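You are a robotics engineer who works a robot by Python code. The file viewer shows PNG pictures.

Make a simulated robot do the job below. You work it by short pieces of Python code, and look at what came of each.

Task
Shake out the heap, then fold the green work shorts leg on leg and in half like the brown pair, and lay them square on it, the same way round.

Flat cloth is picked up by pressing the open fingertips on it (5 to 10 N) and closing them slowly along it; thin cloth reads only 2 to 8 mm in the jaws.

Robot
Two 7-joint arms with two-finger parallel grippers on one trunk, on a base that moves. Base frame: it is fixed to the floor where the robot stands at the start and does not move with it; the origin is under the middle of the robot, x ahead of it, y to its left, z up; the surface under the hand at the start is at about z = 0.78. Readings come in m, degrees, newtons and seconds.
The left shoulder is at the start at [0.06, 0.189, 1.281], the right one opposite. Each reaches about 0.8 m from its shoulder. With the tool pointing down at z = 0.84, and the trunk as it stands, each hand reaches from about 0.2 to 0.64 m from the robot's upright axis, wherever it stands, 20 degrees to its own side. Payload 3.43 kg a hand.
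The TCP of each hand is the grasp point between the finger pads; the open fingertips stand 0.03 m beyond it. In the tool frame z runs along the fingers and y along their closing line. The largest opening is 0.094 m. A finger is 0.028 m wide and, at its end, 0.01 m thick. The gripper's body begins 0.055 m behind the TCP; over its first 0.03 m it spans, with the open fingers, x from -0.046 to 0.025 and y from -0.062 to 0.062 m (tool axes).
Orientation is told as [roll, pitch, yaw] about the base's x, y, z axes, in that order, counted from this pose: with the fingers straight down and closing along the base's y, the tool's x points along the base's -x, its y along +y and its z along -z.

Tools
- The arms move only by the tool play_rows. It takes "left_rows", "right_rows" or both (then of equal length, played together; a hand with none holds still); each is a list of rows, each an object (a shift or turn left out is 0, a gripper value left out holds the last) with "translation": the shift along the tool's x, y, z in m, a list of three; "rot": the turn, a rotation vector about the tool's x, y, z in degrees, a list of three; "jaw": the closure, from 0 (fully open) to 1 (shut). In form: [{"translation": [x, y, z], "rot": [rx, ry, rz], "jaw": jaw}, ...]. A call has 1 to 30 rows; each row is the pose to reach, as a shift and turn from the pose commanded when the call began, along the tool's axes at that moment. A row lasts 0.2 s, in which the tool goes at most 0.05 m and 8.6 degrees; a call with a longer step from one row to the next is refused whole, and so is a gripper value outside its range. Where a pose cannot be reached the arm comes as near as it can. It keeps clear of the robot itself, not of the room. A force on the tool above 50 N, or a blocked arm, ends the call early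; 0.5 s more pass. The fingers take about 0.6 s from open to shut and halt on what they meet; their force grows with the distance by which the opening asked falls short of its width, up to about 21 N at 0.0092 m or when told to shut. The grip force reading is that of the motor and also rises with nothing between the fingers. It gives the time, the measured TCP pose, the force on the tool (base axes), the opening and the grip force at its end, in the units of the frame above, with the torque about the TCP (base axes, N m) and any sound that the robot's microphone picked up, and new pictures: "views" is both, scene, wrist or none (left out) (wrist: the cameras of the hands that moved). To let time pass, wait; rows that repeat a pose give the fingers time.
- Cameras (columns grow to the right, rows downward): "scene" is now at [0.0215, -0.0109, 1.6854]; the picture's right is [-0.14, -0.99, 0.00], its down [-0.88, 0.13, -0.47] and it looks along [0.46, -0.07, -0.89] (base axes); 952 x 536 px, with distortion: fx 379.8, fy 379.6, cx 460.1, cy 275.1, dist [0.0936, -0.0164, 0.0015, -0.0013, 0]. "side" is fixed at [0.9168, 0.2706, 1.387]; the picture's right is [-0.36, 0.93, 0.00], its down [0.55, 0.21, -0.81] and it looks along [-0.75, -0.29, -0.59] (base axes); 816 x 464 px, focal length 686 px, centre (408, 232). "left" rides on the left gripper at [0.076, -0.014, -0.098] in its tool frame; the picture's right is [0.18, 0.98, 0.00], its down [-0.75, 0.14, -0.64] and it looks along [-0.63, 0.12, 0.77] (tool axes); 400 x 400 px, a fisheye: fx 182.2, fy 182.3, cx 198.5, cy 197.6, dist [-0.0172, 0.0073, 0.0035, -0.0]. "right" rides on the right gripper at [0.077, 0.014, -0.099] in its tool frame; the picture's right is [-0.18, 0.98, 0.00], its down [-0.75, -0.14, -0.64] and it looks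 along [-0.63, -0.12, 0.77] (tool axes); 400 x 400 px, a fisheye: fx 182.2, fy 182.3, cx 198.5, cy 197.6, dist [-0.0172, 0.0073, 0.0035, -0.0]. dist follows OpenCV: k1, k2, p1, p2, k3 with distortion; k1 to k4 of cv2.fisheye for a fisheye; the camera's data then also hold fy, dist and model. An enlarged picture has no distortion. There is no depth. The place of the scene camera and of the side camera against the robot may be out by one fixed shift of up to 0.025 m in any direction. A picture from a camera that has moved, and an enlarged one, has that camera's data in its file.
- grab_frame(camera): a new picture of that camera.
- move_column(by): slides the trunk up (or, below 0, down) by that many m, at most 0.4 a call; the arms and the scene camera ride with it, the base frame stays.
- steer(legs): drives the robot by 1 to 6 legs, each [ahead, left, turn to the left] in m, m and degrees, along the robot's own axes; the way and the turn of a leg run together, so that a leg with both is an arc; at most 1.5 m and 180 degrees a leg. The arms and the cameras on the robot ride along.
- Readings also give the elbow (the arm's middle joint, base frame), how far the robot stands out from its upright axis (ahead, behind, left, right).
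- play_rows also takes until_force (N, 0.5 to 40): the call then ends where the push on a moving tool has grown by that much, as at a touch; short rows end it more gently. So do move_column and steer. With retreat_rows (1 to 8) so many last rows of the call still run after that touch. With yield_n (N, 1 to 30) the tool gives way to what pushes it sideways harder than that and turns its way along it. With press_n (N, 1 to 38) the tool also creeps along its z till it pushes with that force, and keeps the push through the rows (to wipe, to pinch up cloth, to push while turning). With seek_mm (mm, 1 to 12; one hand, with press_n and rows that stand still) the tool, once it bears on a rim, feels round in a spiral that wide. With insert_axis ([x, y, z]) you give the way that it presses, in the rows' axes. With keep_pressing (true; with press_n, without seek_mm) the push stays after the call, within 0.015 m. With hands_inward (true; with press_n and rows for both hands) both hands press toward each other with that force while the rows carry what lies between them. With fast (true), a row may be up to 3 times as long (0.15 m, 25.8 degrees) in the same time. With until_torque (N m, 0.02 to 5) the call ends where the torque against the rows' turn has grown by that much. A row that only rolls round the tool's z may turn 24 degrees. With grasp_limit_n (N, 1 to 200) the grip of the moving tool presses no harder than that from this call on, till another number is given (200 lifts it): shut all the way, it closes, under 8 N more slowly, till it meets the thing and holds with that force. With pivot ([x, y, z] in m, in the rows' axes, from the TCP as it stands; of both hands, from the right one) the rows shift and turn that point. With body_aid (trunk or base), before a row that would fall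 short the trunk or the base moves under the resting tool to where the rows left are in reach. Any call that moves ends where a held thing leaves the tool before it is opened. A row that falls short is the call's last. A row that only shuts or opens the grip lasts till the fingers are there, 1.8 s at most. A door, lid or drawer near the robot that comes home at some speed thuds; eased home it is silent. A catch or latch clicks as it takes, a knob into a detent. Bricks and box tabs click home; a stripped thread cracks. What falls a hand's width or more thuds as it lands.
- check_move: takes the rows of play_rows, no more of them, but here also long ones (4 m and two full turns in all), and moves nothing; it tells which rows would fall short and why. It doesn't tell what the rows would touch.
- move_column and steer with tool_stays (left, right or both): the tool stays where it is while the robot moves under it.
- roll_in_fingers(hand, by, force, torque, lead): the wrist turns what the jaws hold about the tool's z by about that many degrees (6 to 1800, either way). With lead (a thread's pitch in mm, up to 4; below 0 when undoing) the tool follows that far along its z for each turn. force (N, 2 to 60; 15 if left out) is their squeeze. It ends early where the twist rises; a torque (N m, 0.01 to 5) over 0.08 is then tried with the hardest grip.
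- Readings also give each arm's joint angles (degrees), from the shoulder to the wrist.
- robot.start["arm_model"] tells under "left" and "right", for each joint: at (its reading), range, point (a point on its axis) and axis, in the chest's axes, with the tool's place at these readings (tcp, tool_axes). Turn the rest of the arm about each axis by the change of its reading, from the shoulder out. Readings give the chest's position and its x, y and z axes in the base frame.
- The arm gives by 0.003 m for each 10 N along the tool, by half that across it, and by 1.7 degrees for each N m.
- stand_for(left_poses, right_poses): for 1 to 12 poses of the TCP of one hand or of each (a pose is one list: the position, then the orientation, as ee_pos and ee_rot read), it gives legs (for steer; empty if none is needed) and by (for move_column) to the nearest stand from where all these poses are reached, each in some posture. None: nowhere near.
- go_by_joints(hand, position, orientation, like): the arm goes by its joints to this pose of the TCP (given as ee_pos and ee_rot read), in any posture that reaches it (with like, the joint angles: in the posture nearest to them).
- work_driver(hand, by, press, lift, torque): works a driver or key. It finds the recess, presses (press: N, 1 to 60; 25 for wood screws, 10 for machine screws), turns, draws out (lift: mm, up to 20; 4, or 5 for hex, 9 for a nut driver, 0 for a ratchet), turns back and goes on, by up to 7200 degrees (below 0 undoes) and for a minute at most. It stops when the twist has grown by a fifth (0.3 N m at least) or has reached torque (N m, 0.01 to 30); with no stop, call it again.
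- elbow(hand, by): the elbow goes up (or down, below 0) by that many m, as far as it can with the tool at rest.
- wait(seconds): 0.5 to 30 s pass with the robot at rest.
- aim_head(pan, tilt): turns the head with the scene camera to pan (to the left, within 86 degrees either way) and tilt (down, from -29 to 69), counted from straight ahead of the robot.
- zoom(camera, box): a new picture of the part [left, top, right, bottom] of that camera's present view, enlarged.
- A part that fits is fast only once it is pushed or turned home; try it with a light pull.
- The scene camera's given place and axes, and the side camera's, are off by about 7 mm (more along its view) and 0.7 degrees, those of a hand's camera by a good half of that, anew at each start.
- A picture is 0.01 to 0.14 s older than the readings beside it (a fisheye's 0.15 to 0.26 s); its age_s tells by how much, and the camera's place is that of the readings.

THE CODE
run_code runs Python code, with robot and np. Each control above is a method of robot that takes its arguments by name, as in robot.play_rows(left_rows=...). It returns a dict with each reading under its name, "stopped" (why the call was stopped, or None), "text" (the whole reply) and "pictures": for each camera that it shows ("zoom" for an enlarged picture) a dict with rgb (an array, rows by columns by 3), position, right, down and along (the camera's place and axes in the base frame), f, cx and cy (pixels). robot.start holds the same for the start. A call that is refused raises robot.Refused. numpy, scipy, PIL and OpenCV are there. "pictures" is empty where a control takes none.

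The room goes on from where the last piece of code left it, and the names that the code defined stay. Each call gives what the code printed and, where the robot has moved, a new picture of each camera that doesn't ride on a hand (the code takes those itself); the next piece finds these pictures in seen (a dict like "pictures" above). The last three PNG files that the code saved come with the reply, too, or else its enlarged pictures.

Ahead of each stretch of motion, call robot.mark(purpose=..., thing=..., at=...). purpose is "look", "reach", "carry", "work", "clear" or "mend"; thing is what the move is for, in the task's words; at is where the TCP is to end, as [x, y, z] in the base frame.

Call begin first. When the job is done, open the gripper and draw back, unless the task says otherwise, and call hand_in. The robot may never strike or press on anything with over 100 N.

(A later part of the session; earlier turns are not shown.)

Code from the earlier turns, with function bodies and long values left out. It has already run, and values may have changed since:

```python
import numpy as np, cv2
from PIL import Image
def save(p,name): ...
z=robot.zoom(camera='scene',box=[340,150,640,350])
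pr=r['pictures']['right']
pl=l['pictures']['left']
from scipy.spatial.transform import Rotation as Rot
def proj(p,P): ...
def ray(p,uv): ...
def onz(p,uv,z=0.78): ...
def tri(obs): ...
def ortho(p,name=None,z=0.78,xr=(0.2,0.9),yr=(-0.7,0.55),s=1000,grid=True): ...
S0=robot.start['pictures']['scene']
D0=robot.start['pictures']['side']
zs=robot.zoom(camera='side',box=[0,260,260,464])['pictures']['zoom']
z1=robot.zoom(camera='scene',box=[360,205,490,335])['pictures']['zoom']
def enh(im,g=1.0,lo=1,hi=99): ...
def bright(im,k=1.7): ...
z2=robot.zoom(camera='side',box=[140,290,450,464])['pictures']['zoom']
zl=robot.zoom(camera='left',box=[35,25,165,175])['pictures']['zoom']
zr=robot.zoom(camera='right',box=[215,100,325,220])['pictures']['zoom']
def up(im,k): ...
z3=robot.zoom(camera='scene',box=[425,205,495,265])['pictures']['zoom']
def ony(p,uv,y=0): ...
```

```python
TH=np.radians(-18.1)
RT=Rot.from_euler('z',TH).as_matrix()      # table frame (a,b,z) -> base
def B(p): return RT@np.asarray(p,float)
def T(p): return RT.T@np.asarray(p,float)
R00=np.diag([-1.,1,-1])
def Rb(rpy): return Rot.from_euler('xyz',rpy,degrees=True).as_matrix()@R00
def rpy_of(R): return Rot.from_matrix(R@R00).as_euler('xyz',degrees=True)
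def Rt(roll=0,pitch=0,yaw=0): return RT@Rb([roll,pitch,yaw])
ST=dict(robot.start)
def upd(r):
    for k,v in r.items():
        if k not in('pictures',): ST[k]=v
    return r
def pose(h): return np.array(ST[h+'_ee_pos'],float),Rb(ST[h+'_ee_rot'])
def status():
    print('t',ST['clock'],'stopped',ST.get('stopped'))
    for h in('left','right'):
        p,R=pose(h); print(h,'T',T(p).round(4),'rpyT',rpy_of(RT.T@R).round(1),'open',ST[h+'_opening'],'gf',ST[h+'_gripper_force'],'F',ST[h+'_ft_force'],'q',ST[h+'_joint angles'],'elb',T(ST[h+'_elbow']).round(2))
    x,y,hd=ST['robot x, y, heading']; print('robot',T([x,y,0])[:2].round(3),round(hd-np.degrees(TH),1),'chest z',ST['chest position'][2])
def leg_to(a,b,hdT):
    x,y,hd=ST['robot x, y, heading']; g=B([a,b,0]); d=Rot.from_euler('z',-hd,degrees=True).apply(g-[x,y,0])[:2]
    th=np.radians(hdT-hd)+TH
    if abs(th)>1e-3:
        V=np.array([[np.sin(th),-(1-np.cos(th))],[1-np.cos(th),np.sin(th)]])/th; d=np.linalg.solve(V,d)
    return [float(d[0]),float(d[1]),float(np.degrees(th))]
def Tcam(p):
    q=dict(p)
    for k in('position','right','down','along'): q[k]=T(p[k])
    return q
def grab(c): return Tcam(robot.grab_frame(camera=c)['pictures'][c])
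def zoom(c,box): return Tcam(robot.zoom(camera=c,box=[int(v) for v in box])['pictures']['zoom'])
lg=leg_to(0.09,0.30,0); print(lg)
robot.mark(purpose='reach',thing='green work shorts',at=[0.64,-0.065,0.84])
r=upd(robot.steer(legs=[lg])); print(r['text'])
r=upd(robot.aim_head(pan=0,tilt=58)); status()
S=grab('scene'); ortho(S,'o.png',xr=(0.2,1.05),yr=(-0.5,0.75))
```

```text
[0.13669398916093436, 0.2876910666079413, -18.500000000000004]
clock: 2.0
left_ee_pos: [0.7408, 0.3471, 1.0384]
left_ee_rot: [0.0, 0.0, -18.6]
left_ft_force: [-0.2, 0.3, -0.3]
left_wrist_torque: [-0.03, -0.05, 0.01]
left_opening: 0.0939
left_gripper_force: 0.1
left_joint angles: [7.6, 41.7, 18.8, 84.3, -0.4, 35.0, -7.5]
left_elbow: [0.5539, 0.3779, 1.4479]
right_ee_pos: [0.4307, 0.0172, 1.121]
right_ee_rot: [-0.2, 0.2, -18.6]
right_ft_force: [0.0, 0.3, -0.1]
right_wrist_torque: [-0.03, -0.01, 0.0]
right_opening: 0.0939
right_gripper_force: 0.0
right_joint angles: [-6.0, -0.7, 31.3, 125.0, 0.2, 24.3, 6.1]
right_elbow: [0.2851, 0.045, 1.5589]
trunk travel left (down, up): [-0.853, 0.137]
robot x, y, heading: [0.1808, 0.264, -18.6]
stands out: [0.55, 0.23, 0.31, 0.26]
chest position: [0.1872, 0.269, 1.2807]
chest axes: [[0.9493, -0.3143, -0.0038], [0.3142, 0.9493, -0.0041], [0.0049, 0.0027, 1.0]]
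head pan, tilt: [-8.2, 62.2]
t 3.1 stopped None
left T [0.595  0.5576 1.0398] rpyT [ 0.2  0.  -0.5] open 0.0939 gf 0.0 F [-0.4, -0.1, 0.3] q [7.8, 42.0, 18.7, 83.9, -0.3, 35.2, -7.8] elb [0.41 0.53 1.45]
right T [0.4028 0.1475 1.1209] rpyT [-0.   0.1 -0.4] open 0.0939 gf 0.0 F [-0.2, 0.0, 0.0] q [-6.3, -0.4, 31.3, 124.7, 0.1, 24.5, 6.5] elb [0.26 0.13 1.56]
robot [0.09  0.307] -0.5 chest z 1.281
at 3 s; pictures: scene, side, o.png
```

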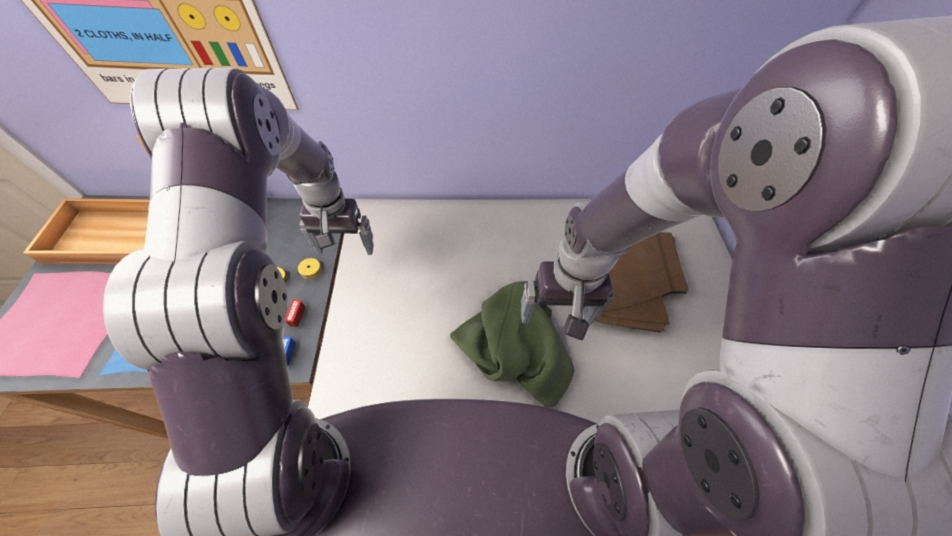

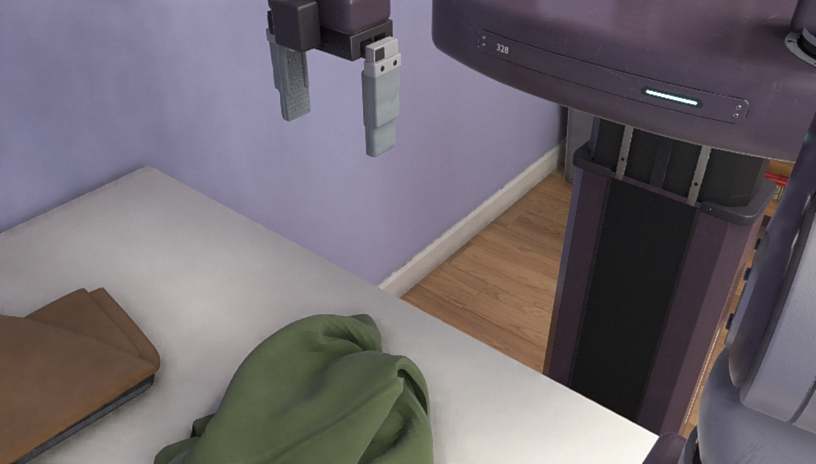

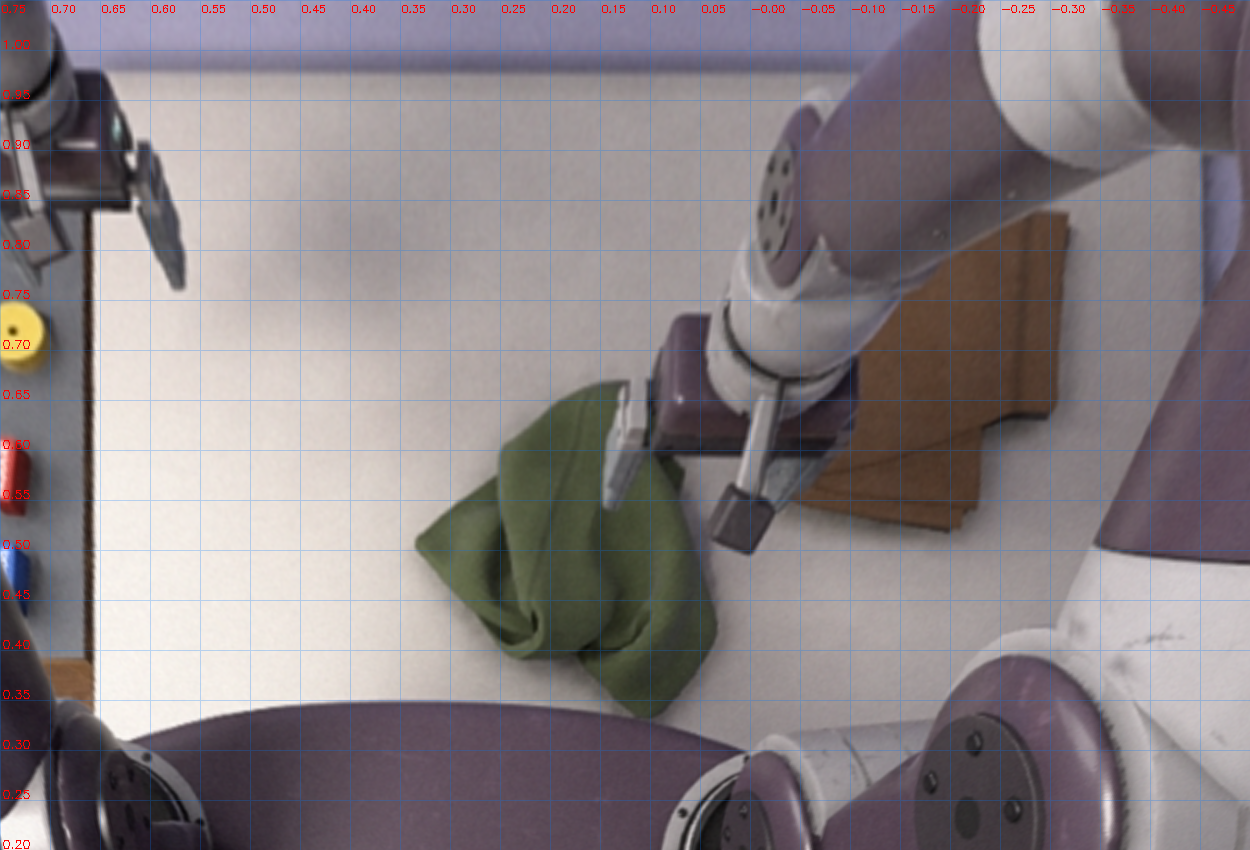

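```python
from scipy.spatial.transform import Slerp
from scipy.ndimage import gaussian_filter1d
def poseT(h):
    p,R=pose(h); return T(p),RT.T@R
def RR(roll=0,pitch=0,yaw=0): return Rb([roll,pitch,yaw])   # orientation in the table frame
def rows_of(h,P,Rs,J=None,start=None):
    p0,R0=start if start is not None else poseT(h); rows=[]
    for i,(p,R) in enumerate(zip(P,Rs)):
        row={'translation':[float(v) for v in R0.T@(np.asarray(p)-p0)],'rot':[float(v) for v in Rot.from_matrix(R0.T@R).as_rotvec(degrees=True)]}
        if J is not None and J[i] is not None: row['jaw']=float(np.clip(J[i],0,1))
        rows.append(row)
    return rows
def plan(ways,v=0.04,w=7.5,smooth=0.06,n=None):
    """ways: {hand:[(p,R,jaw|None),...]} same number of way points for each hand; rounded corners, eased ends"""
    hs=list(ways); K=len(ways[hs[0]]); full={}
    for h in hs:
        p0,R0=poseT(h); P=[p0]; Rs=[R0]
        for wp in ways[h]:
            P.append(np.array(wp[0],float) if wp[0] is not None else P[-1]); Rs.append(wp[1] if len(wp)>1 and wp[1] is not None else Rs[-1])
        full[h]=(np.array(P),Rot.from_matrix(np.array(Rs)))
    d=np.zeros(K)
    for h in hs:
        P,Rs=full[h]
        d=np.maximum(d,np.linalg.norm(np.diff(P,axis=0),axis=1)/v); d=np.maximum(d,np.degrees((Rs[:-1].inv()*Rs[1:]).magnitude())/w)
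    d=np.maximum(d,1e-3); s=np.r_[0,np.cumsum(d)]; L=s[-1]
    N=n or int(np.ceil(L+1.0)); 
    e=min(1.0,N/2); t=np.linspace(0,N,400); vel=np.minimum(1,np.minimum(t,N-t)/e+1e-6); c=np.r_[0,np.cumsum((vel[1:]+vel[:-1])/2)]; c=c/c[-1]*L
    si=np.clip(np.interp(np.arange(1,N+1),t,c),0,L); out={}
    for h in hs:
        P,Rs=full[h]; ss=np.linspace(0,L,301); Pd=np.stack([np.interp(ss,s,P[:,k]) for k in range(3)],1)
        if smooth>0 and K>1:
            ext=np.vstack([2*Pd[0]-Pd[:0:-1],Pd,2*Pd[-1]-Pd[-2::-1]]); Pd=gaussian_filter1d(ext,smooth*300,axis=0)[300:601]
        Pi=np.stack([np.interp(si,ss,Pd[:,k]) for k in range(3)],1); Ri=Slerp(s,Rs)(si).as_matrix()
        J=[None]*N
        for k,wp in enumerate(ways[h]):
            if len(wp)>2 and wp[2] is not None:
                for i in range(N):
                    if si[i]>s[k]: J[i]=wp[2]
        out[h]=(Pi,Ri,J)
    return out
def check(pl):
    N=len(next(iter(pl.values()))[0])
    idx=np.unique(np.linspace(0,N-1,min(N,30)).round().astype(int))
    r=robot.check_move(**{h+'_rows':rows_of(h,pl[h][0][idx],pl[h][1][idx]) for h in pl}); print(r['text']); return r
def run(pl,**kw):
    N=len(next(iter(pl.values()))[0]); i=0
    while i<N:
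        m=N-i if N-i<=30 else int(np.ceil((N-i)/np.ceil((N-i)/30)))
        r=upd(robot.play_rows(**{h+'_rows':rows_of(h,pl[h][0][i:i+m],pl[h][1][i:i+m],pl[h][2][i:i+m]) for h in pl},**kw)); i+=m
        if r['stopped']: print('STOPPED',r['stopped']); break
    extra=[l for l in r['text'].split('\n') if not l.startswith(('left_','right_','clock','trunk','robot x','stands','chest','head pan'))]
    if extra: print(extra)
    return r
def go(ways,v=0.04,w=7.5,smooth=0.06,n=None,**kw): return run(plan(ways,v,w,smooth,n),**kw)
def mark(purpose,at,thing='green work shorts'): robot.mark(purpose=purpose,thing=thing,at=[float(x) for x in B(at)])
def show(p,name,k=1,br=1.0): Image.fromarray(up(bright(p['rgb'],br),k)).save(name)
pl_=plan({'right':[([0.625,0.125,0.93],RR(0,-8,0))]}); check(pl_)
mark('reach',[0.625,0.125,0.84]); run(pl_); status()
W=grab('right'); show(W,'w.png',2,1.3)
uv=proj(W,[0.63,0.125,0.83]); print(uv)
Z=zoom('right',[uv[0]-75,uv[1]-95,uv[0]+75,uv[1]+55]); show(Z,'z.png',2.5,1.7)
```

```text
every row is in reach
["right joints allow a turn about the tool's z of: [170.0, -170.0]"]
t 6.0 stopped None
left T [0.5949 0.5575 1.0399] rpyT [ 0.2 -0.1 -0.4] open 0.0939 gf 0.1 F [-0.3, 0.0, 0.3] q [7.8, 41.8, 18.8, 84.2, -0.3, 35.0, -7.8] elb [0.41 0.53 1.45]
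right T [0.624  0.1247 0.9311] rpyT [ 0.2 -7.9 -0.2] open 0.0939 gf 0.0 F [0.0, 0.1, -0.1] q [-0.7, 54.4, 27.6, 71.1, 0.2, 18.8, 0.5] elb [0.44 0.12 1.36]
robot [0.09  0.307] -0.5 chest z 1.2809
[197.29758553 131.6612309 ]
at 6 s; pictures: scene, side, w.png, z.png
```

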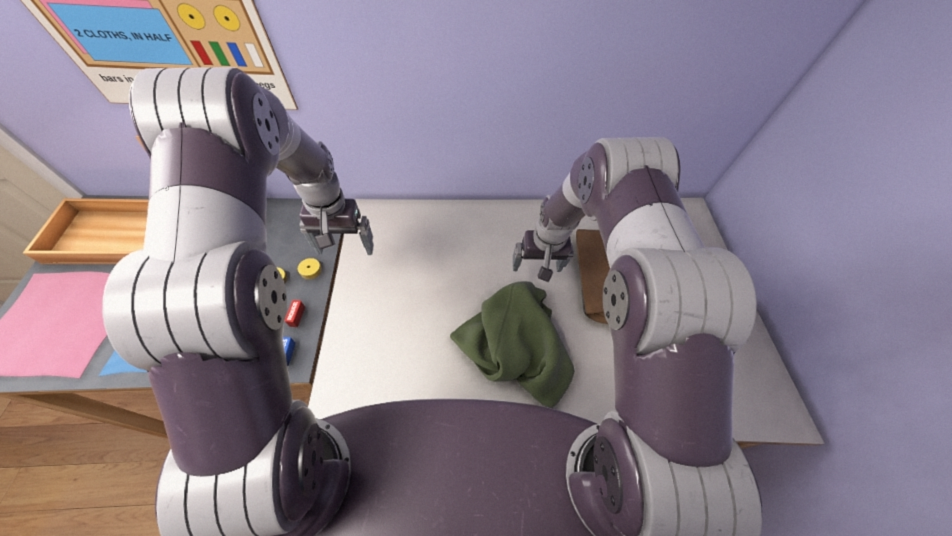

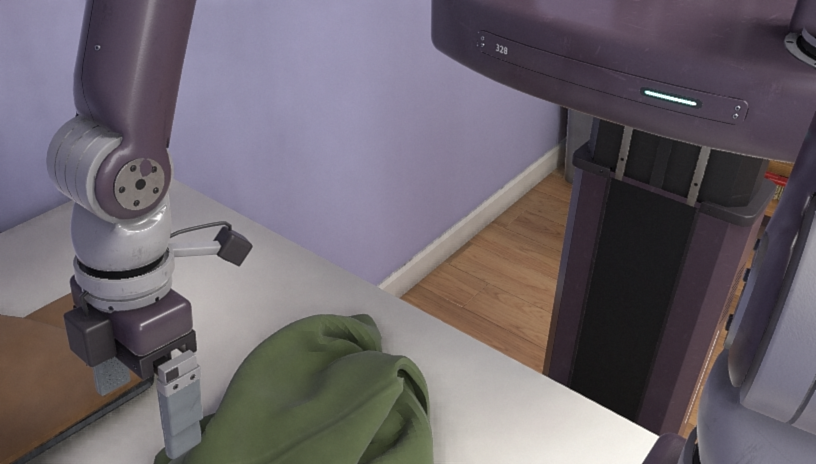

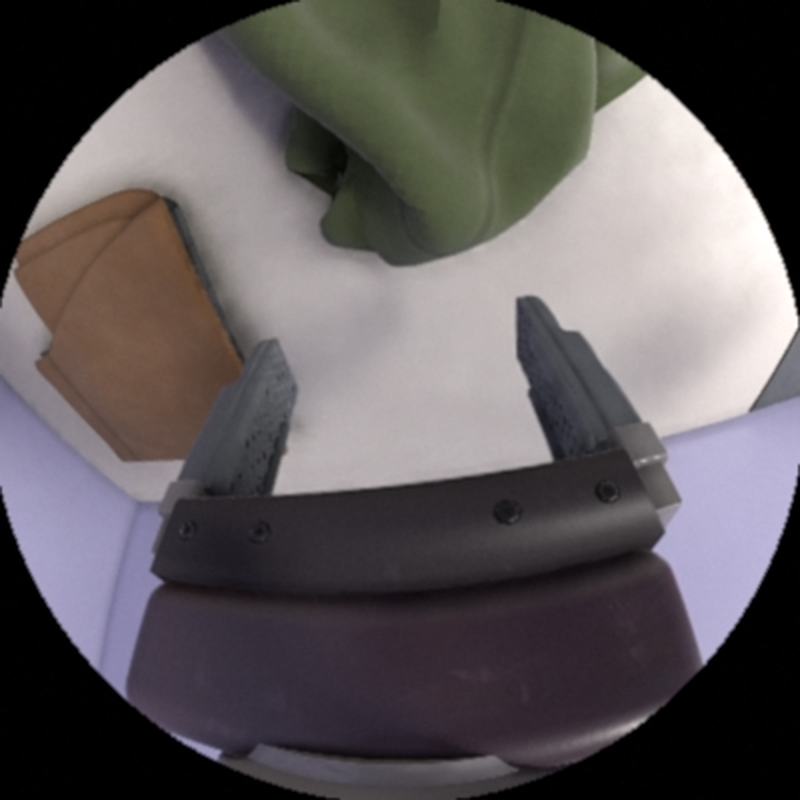

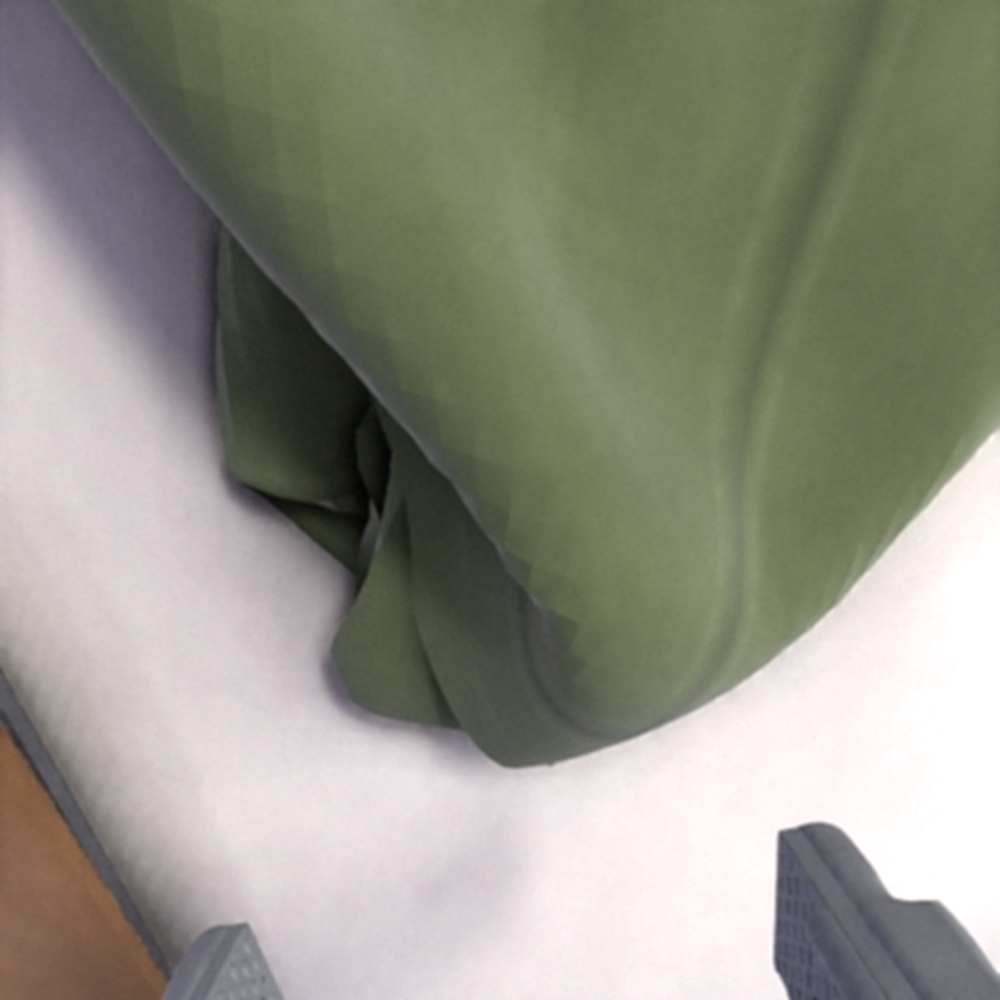

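```python
Zs=zoom('scene',[490,265,570,325]); show(Zs,'zs.png',1.5,2.0)
z3T=Tcam(z3)
print(tri([(Z,(505/2.5,765/2.5)),(z3T,(702/1.6,192/1.6))]))
print(tri([(Z,(232/2.5,475/2.5)),(z3T,(880/1.6,595/1.6))]))
print(tri([(Z,(740/2.5,600/2.5)),(z3T,(355/1.6,230/1.6))]))
print(tri([(Z,(530/2.5,650/2.5)),(z3T,(600/1.6,230/1.6))]))
print(tri([(Z,(335/2.5,665/2.5)),(z3T,(878/1.6,370/1.6))]))
```

```text
(array([0.64266548, 0.11996764, 0.8177117 ]), [0.005112943629031875, 0.005112943629031679])
(array([0.56656541, 0.07175945, 0.80549733]), [0.004148759539955735, 0.004148759539955777])
(array([0.58665943, 0.1711909 , 0.8763219 ]), [0.0018153850858322602, 0.0018153850858322446])
(array([0.59207393, 0.13110118, 0.87370827]), [0.006110890998150438, 0.0061108909981504745])
(array([0.61035179, 0.08057028, 0.81201039]), [0.006132514746665677, 0.006132514746665637])
at 6 s; pictures: zs.png
```

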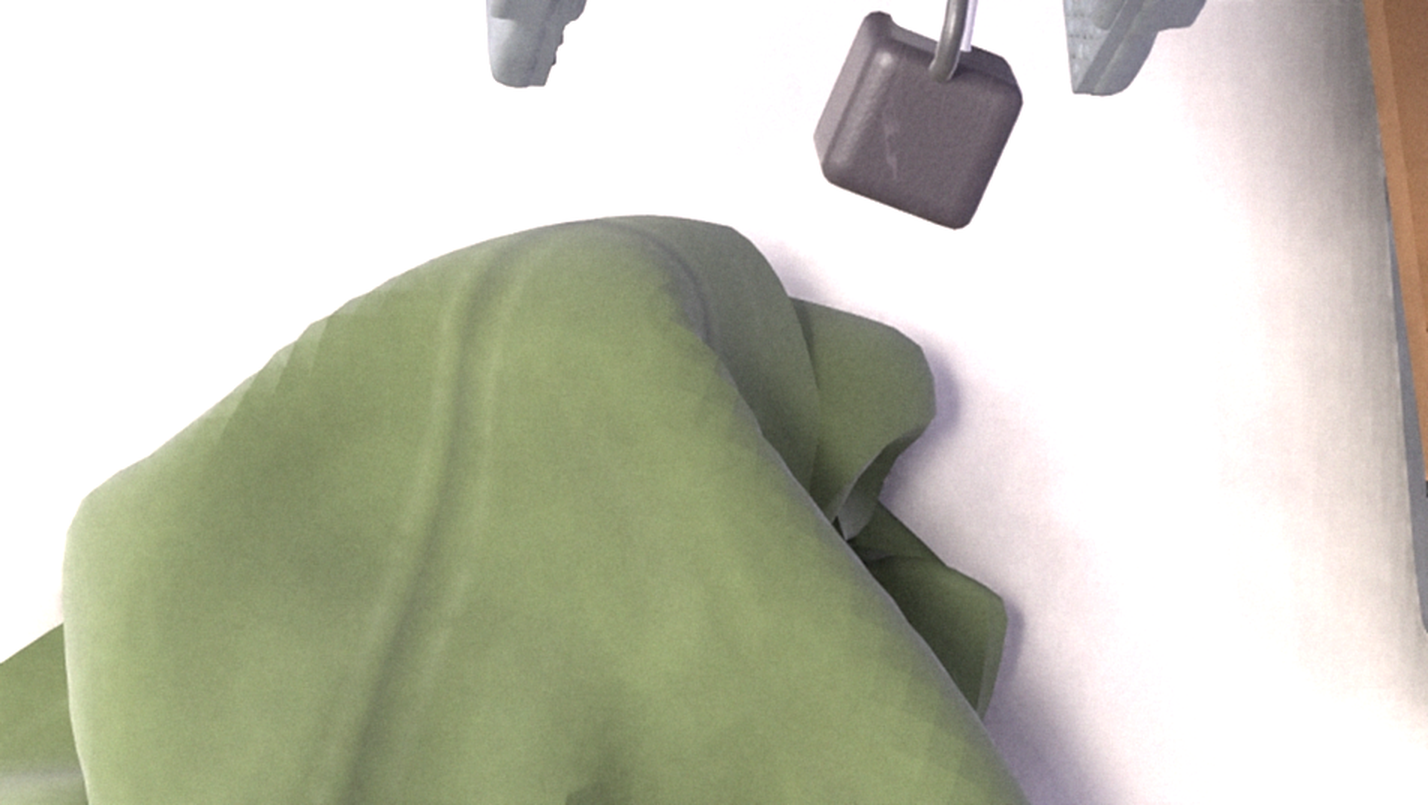

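```python
mark('reach',[0.621,0.147,0.843])
go({'right':[([0.622,0.147,0.89],RR(0,-8,0)),([0.619,0.147,0.843],None)]},v=0.025,until_force=10); status()
def jaws(vals,n=4,**kw):
    cur={h:1-ST[h+'_opening']/0.094 for h in vals}
    return upd(robot.play_rows(**{h+'_rows':[{'jaw':float(np.clip(cur[h]+(v-cur[h])*(i+1)/n,0,1))} for i in range(n)] for h,v in vals.items()},**kw))
r=jaws({'right':1.0},n=4); status()
W=grab('right'); Z=zoom('right',[110,70,290,250]); show(Z,'z.png',2,1.7)
```

```text
["right joints allow a turn about the tool's z of: [160.0, -180.0]"]
t 10.1 stopped None
left T [0.595  0.5576 1.0398] rpyT [ 0.2 -0.1 -0.5] open 0.0939 gf 0.1 F [-0.5, 0.0, 0.5] q [7.8, 41.8, 18.8, 84.2, -0.3, 35.0, -7.8] elb [0.41 0.53 1.45]
right T [0.6195 0.1464 0.8422] rpyT [-0.2 -8.   0.1] open 0.0939 gf 0.0 F [0.0, 0.0, 0.2] q [-3.7, 70.0, 26.7, 60.2, -2.7, 15.0, 5.9] elb [0.45 0.14 1.28]
robot [0.09  0.307] -0.5 chest z 1.2809
t 16.9 stopped None
left T [0.5949 0.5576 1.0399] rpyT [ 0.2 -0.1 -0.4] open 0.0939 gf 0.1 F [-0.6, -0.2, 0.6] q [7.8, 41.8, 18.8, 84.2, -0.3, 35.0, -7.8] elb [0.41 0.53 1.45]
right T [0.6188 0.1466 0.8427] rpyT [-0.2 -8.1  0.1] open 0.0084 gf 6.1 F [-0.4, 0.2, -0.1] q [-3.8, 69.8, 26.9, 60.5, -2.7, 14.7, 6.0] elb [0.45 0.14 1.28]
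robot [0.09  0.307] -0.5 chest z 1.2809
at 17 s; pictures: scene, side, z.png
```

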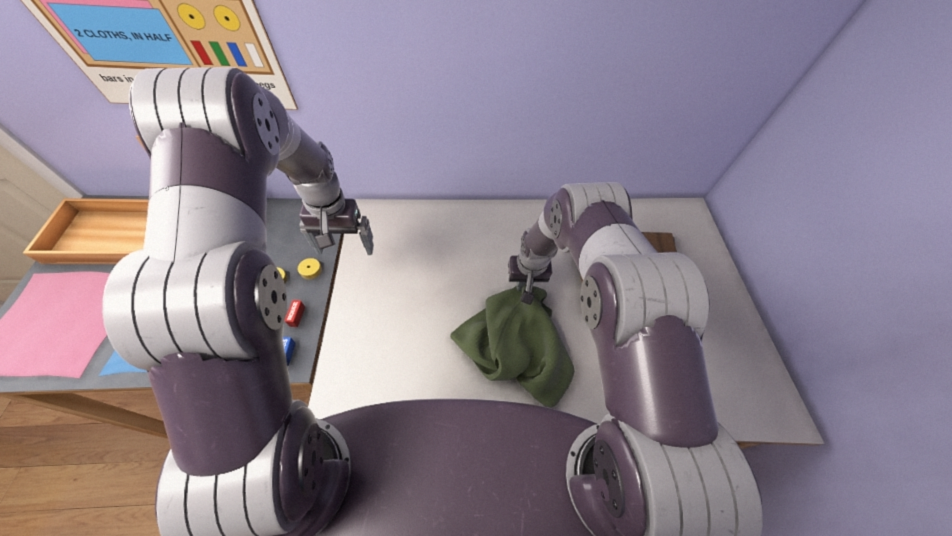

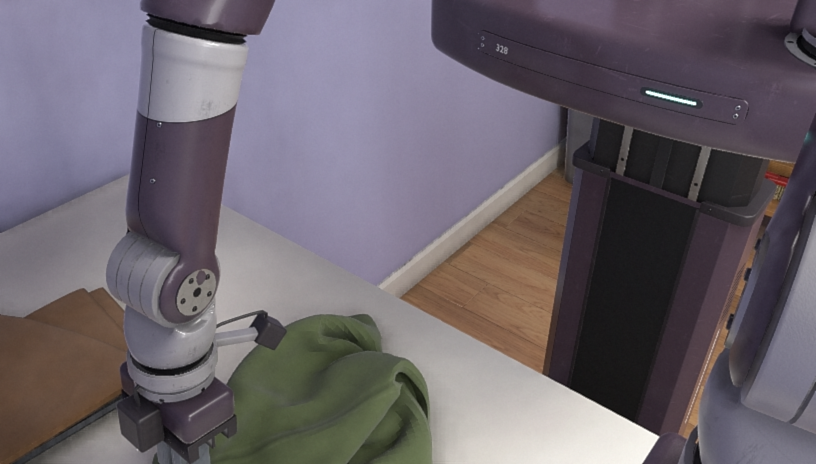

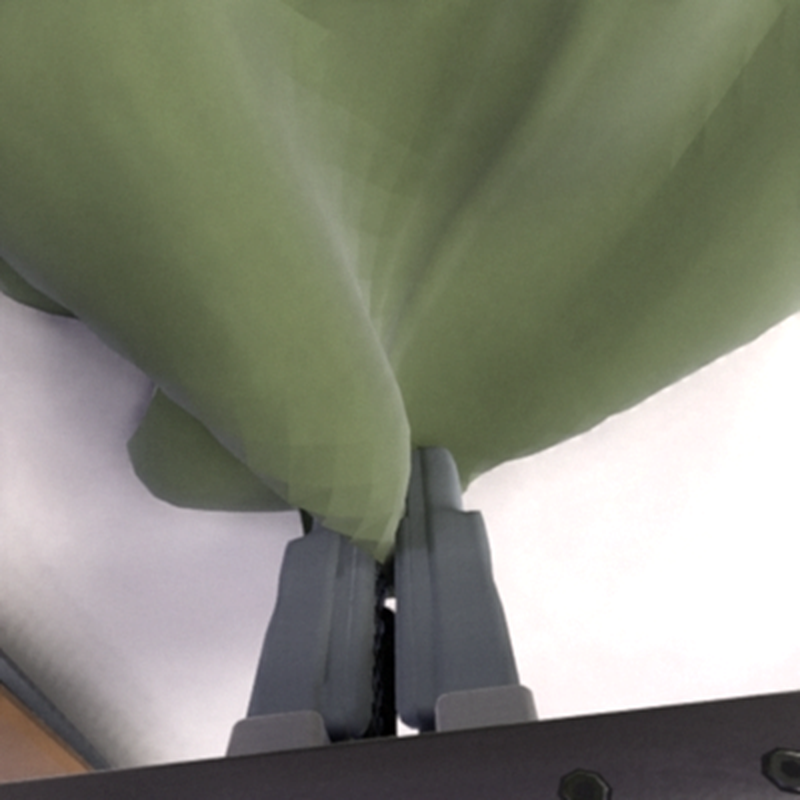

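```python
pl_=plan({'right':[([0.60,0.19,1.0],RR(0,-15,0),1.0),([0.57,0.24,1.38],RR(0,-50,10),1.0)]},v=0.04); check(pl_)
mark('work',[0.57,0.24,1.38]); run(pl_); status()
S=grab('scene'); Zs=zoom('scene',[350,60,650,420]); show(Zs,'zs.png',1.6,1.5)
Wl=grab('left'); Wr=grab('right'); Image.fromarray(up(bright(np.hstack([Wl['rgb'],Wr['rgb']]),1.4),2)).save('w.png')
```

```text
every row is in reach
["right joints allow a turn about the tool's z of: [140.0, -200.0]"]
t 20.9 stopped None
left T [0.5949 0.5577 1.0399] rpyT [ 0.2 -0.1 -0.4] open 0.0939 gf 0.1 F [-0.4, 0.2, 0.6] q [7.8, 42.0, 18.7, 84.0, -0.3, 35.1, -7.8] elb [0.41 0.53 1.45]
right T [0.5698 0.2395 1.3797] rpyT [ -0.2 -49.9  10. ] open 0.0081 gf 6.1 F [0.0, -0.1, -2.6] q [-19.5, -16.4, 26.3, 102.6, -22.7, 19.3, 27.6] elb [0.16 0.13 1.58]
robot [0.09  0.307] -0.5 chest z 1.2806
at 22 s; pictures: scene, side, zs.png, w.png
```

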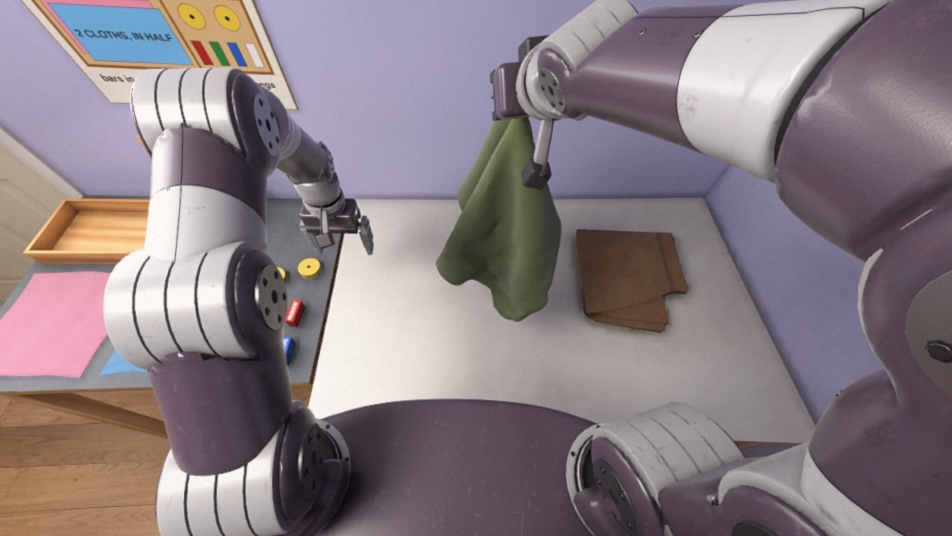

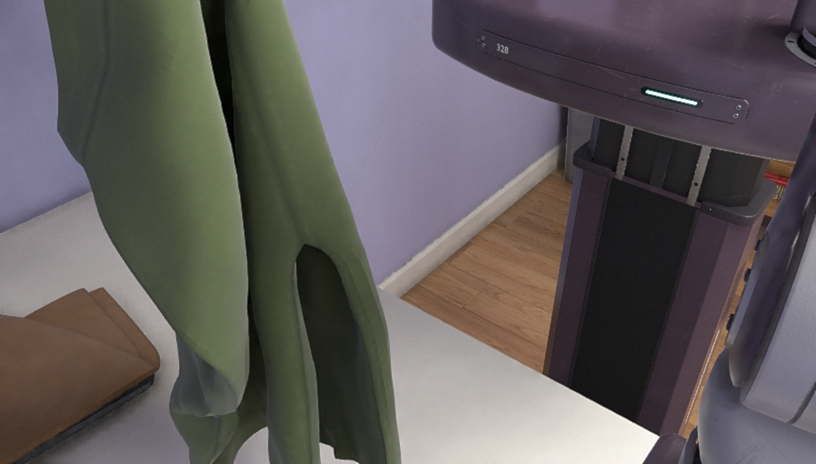

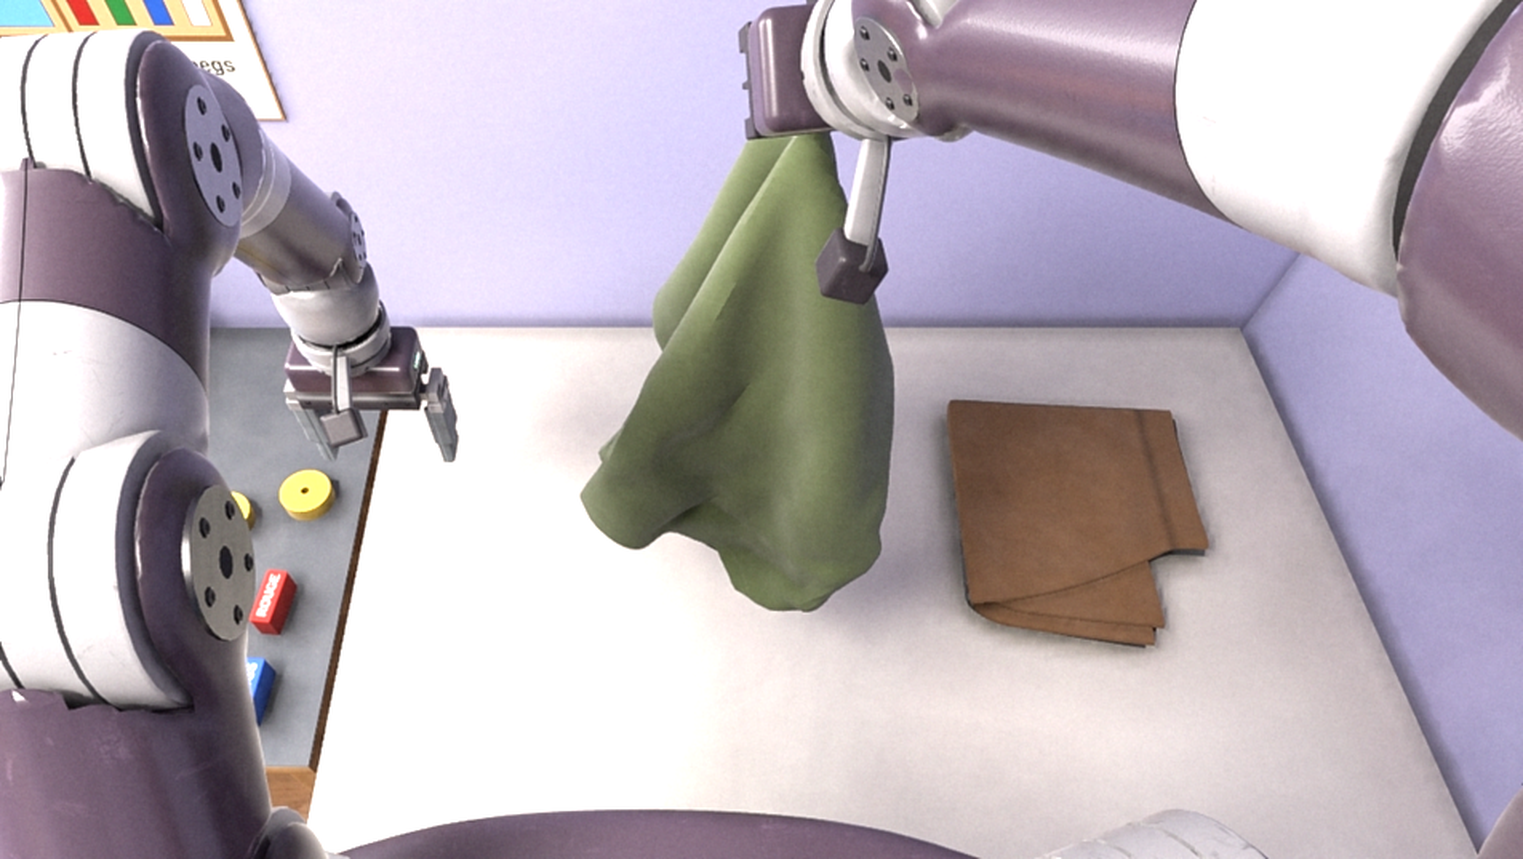

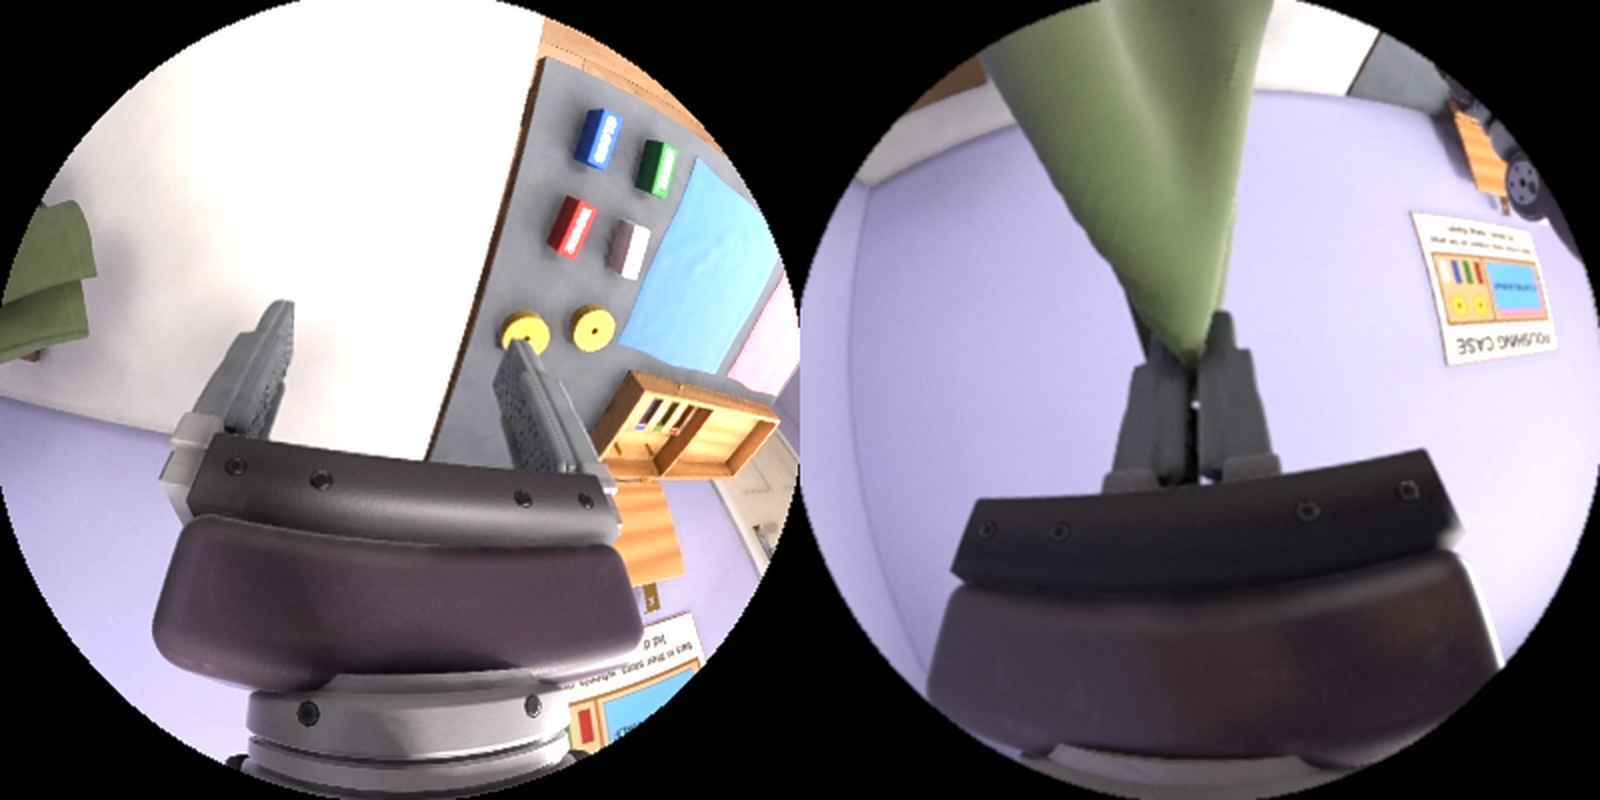

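```python
Zb=zoom('scene',[560,215,705,345]); Sb=S
ortho(Zb,'ob.png',z=0.803,xr=(0.45,0.9),yr=(-0.38,0.06),s=2200)
D=grab('side'); Zd=zoom('side',[20,0,300,260]); show(Zd,'zd.png',1.8,1.6)
Zd2=zoom('side',[120,200,420,464]); show(Zd2,'zd2.png',1.8,1.6)
```

```text
at 27 s; pictures: ob.png, zd.png, zd2.png
```

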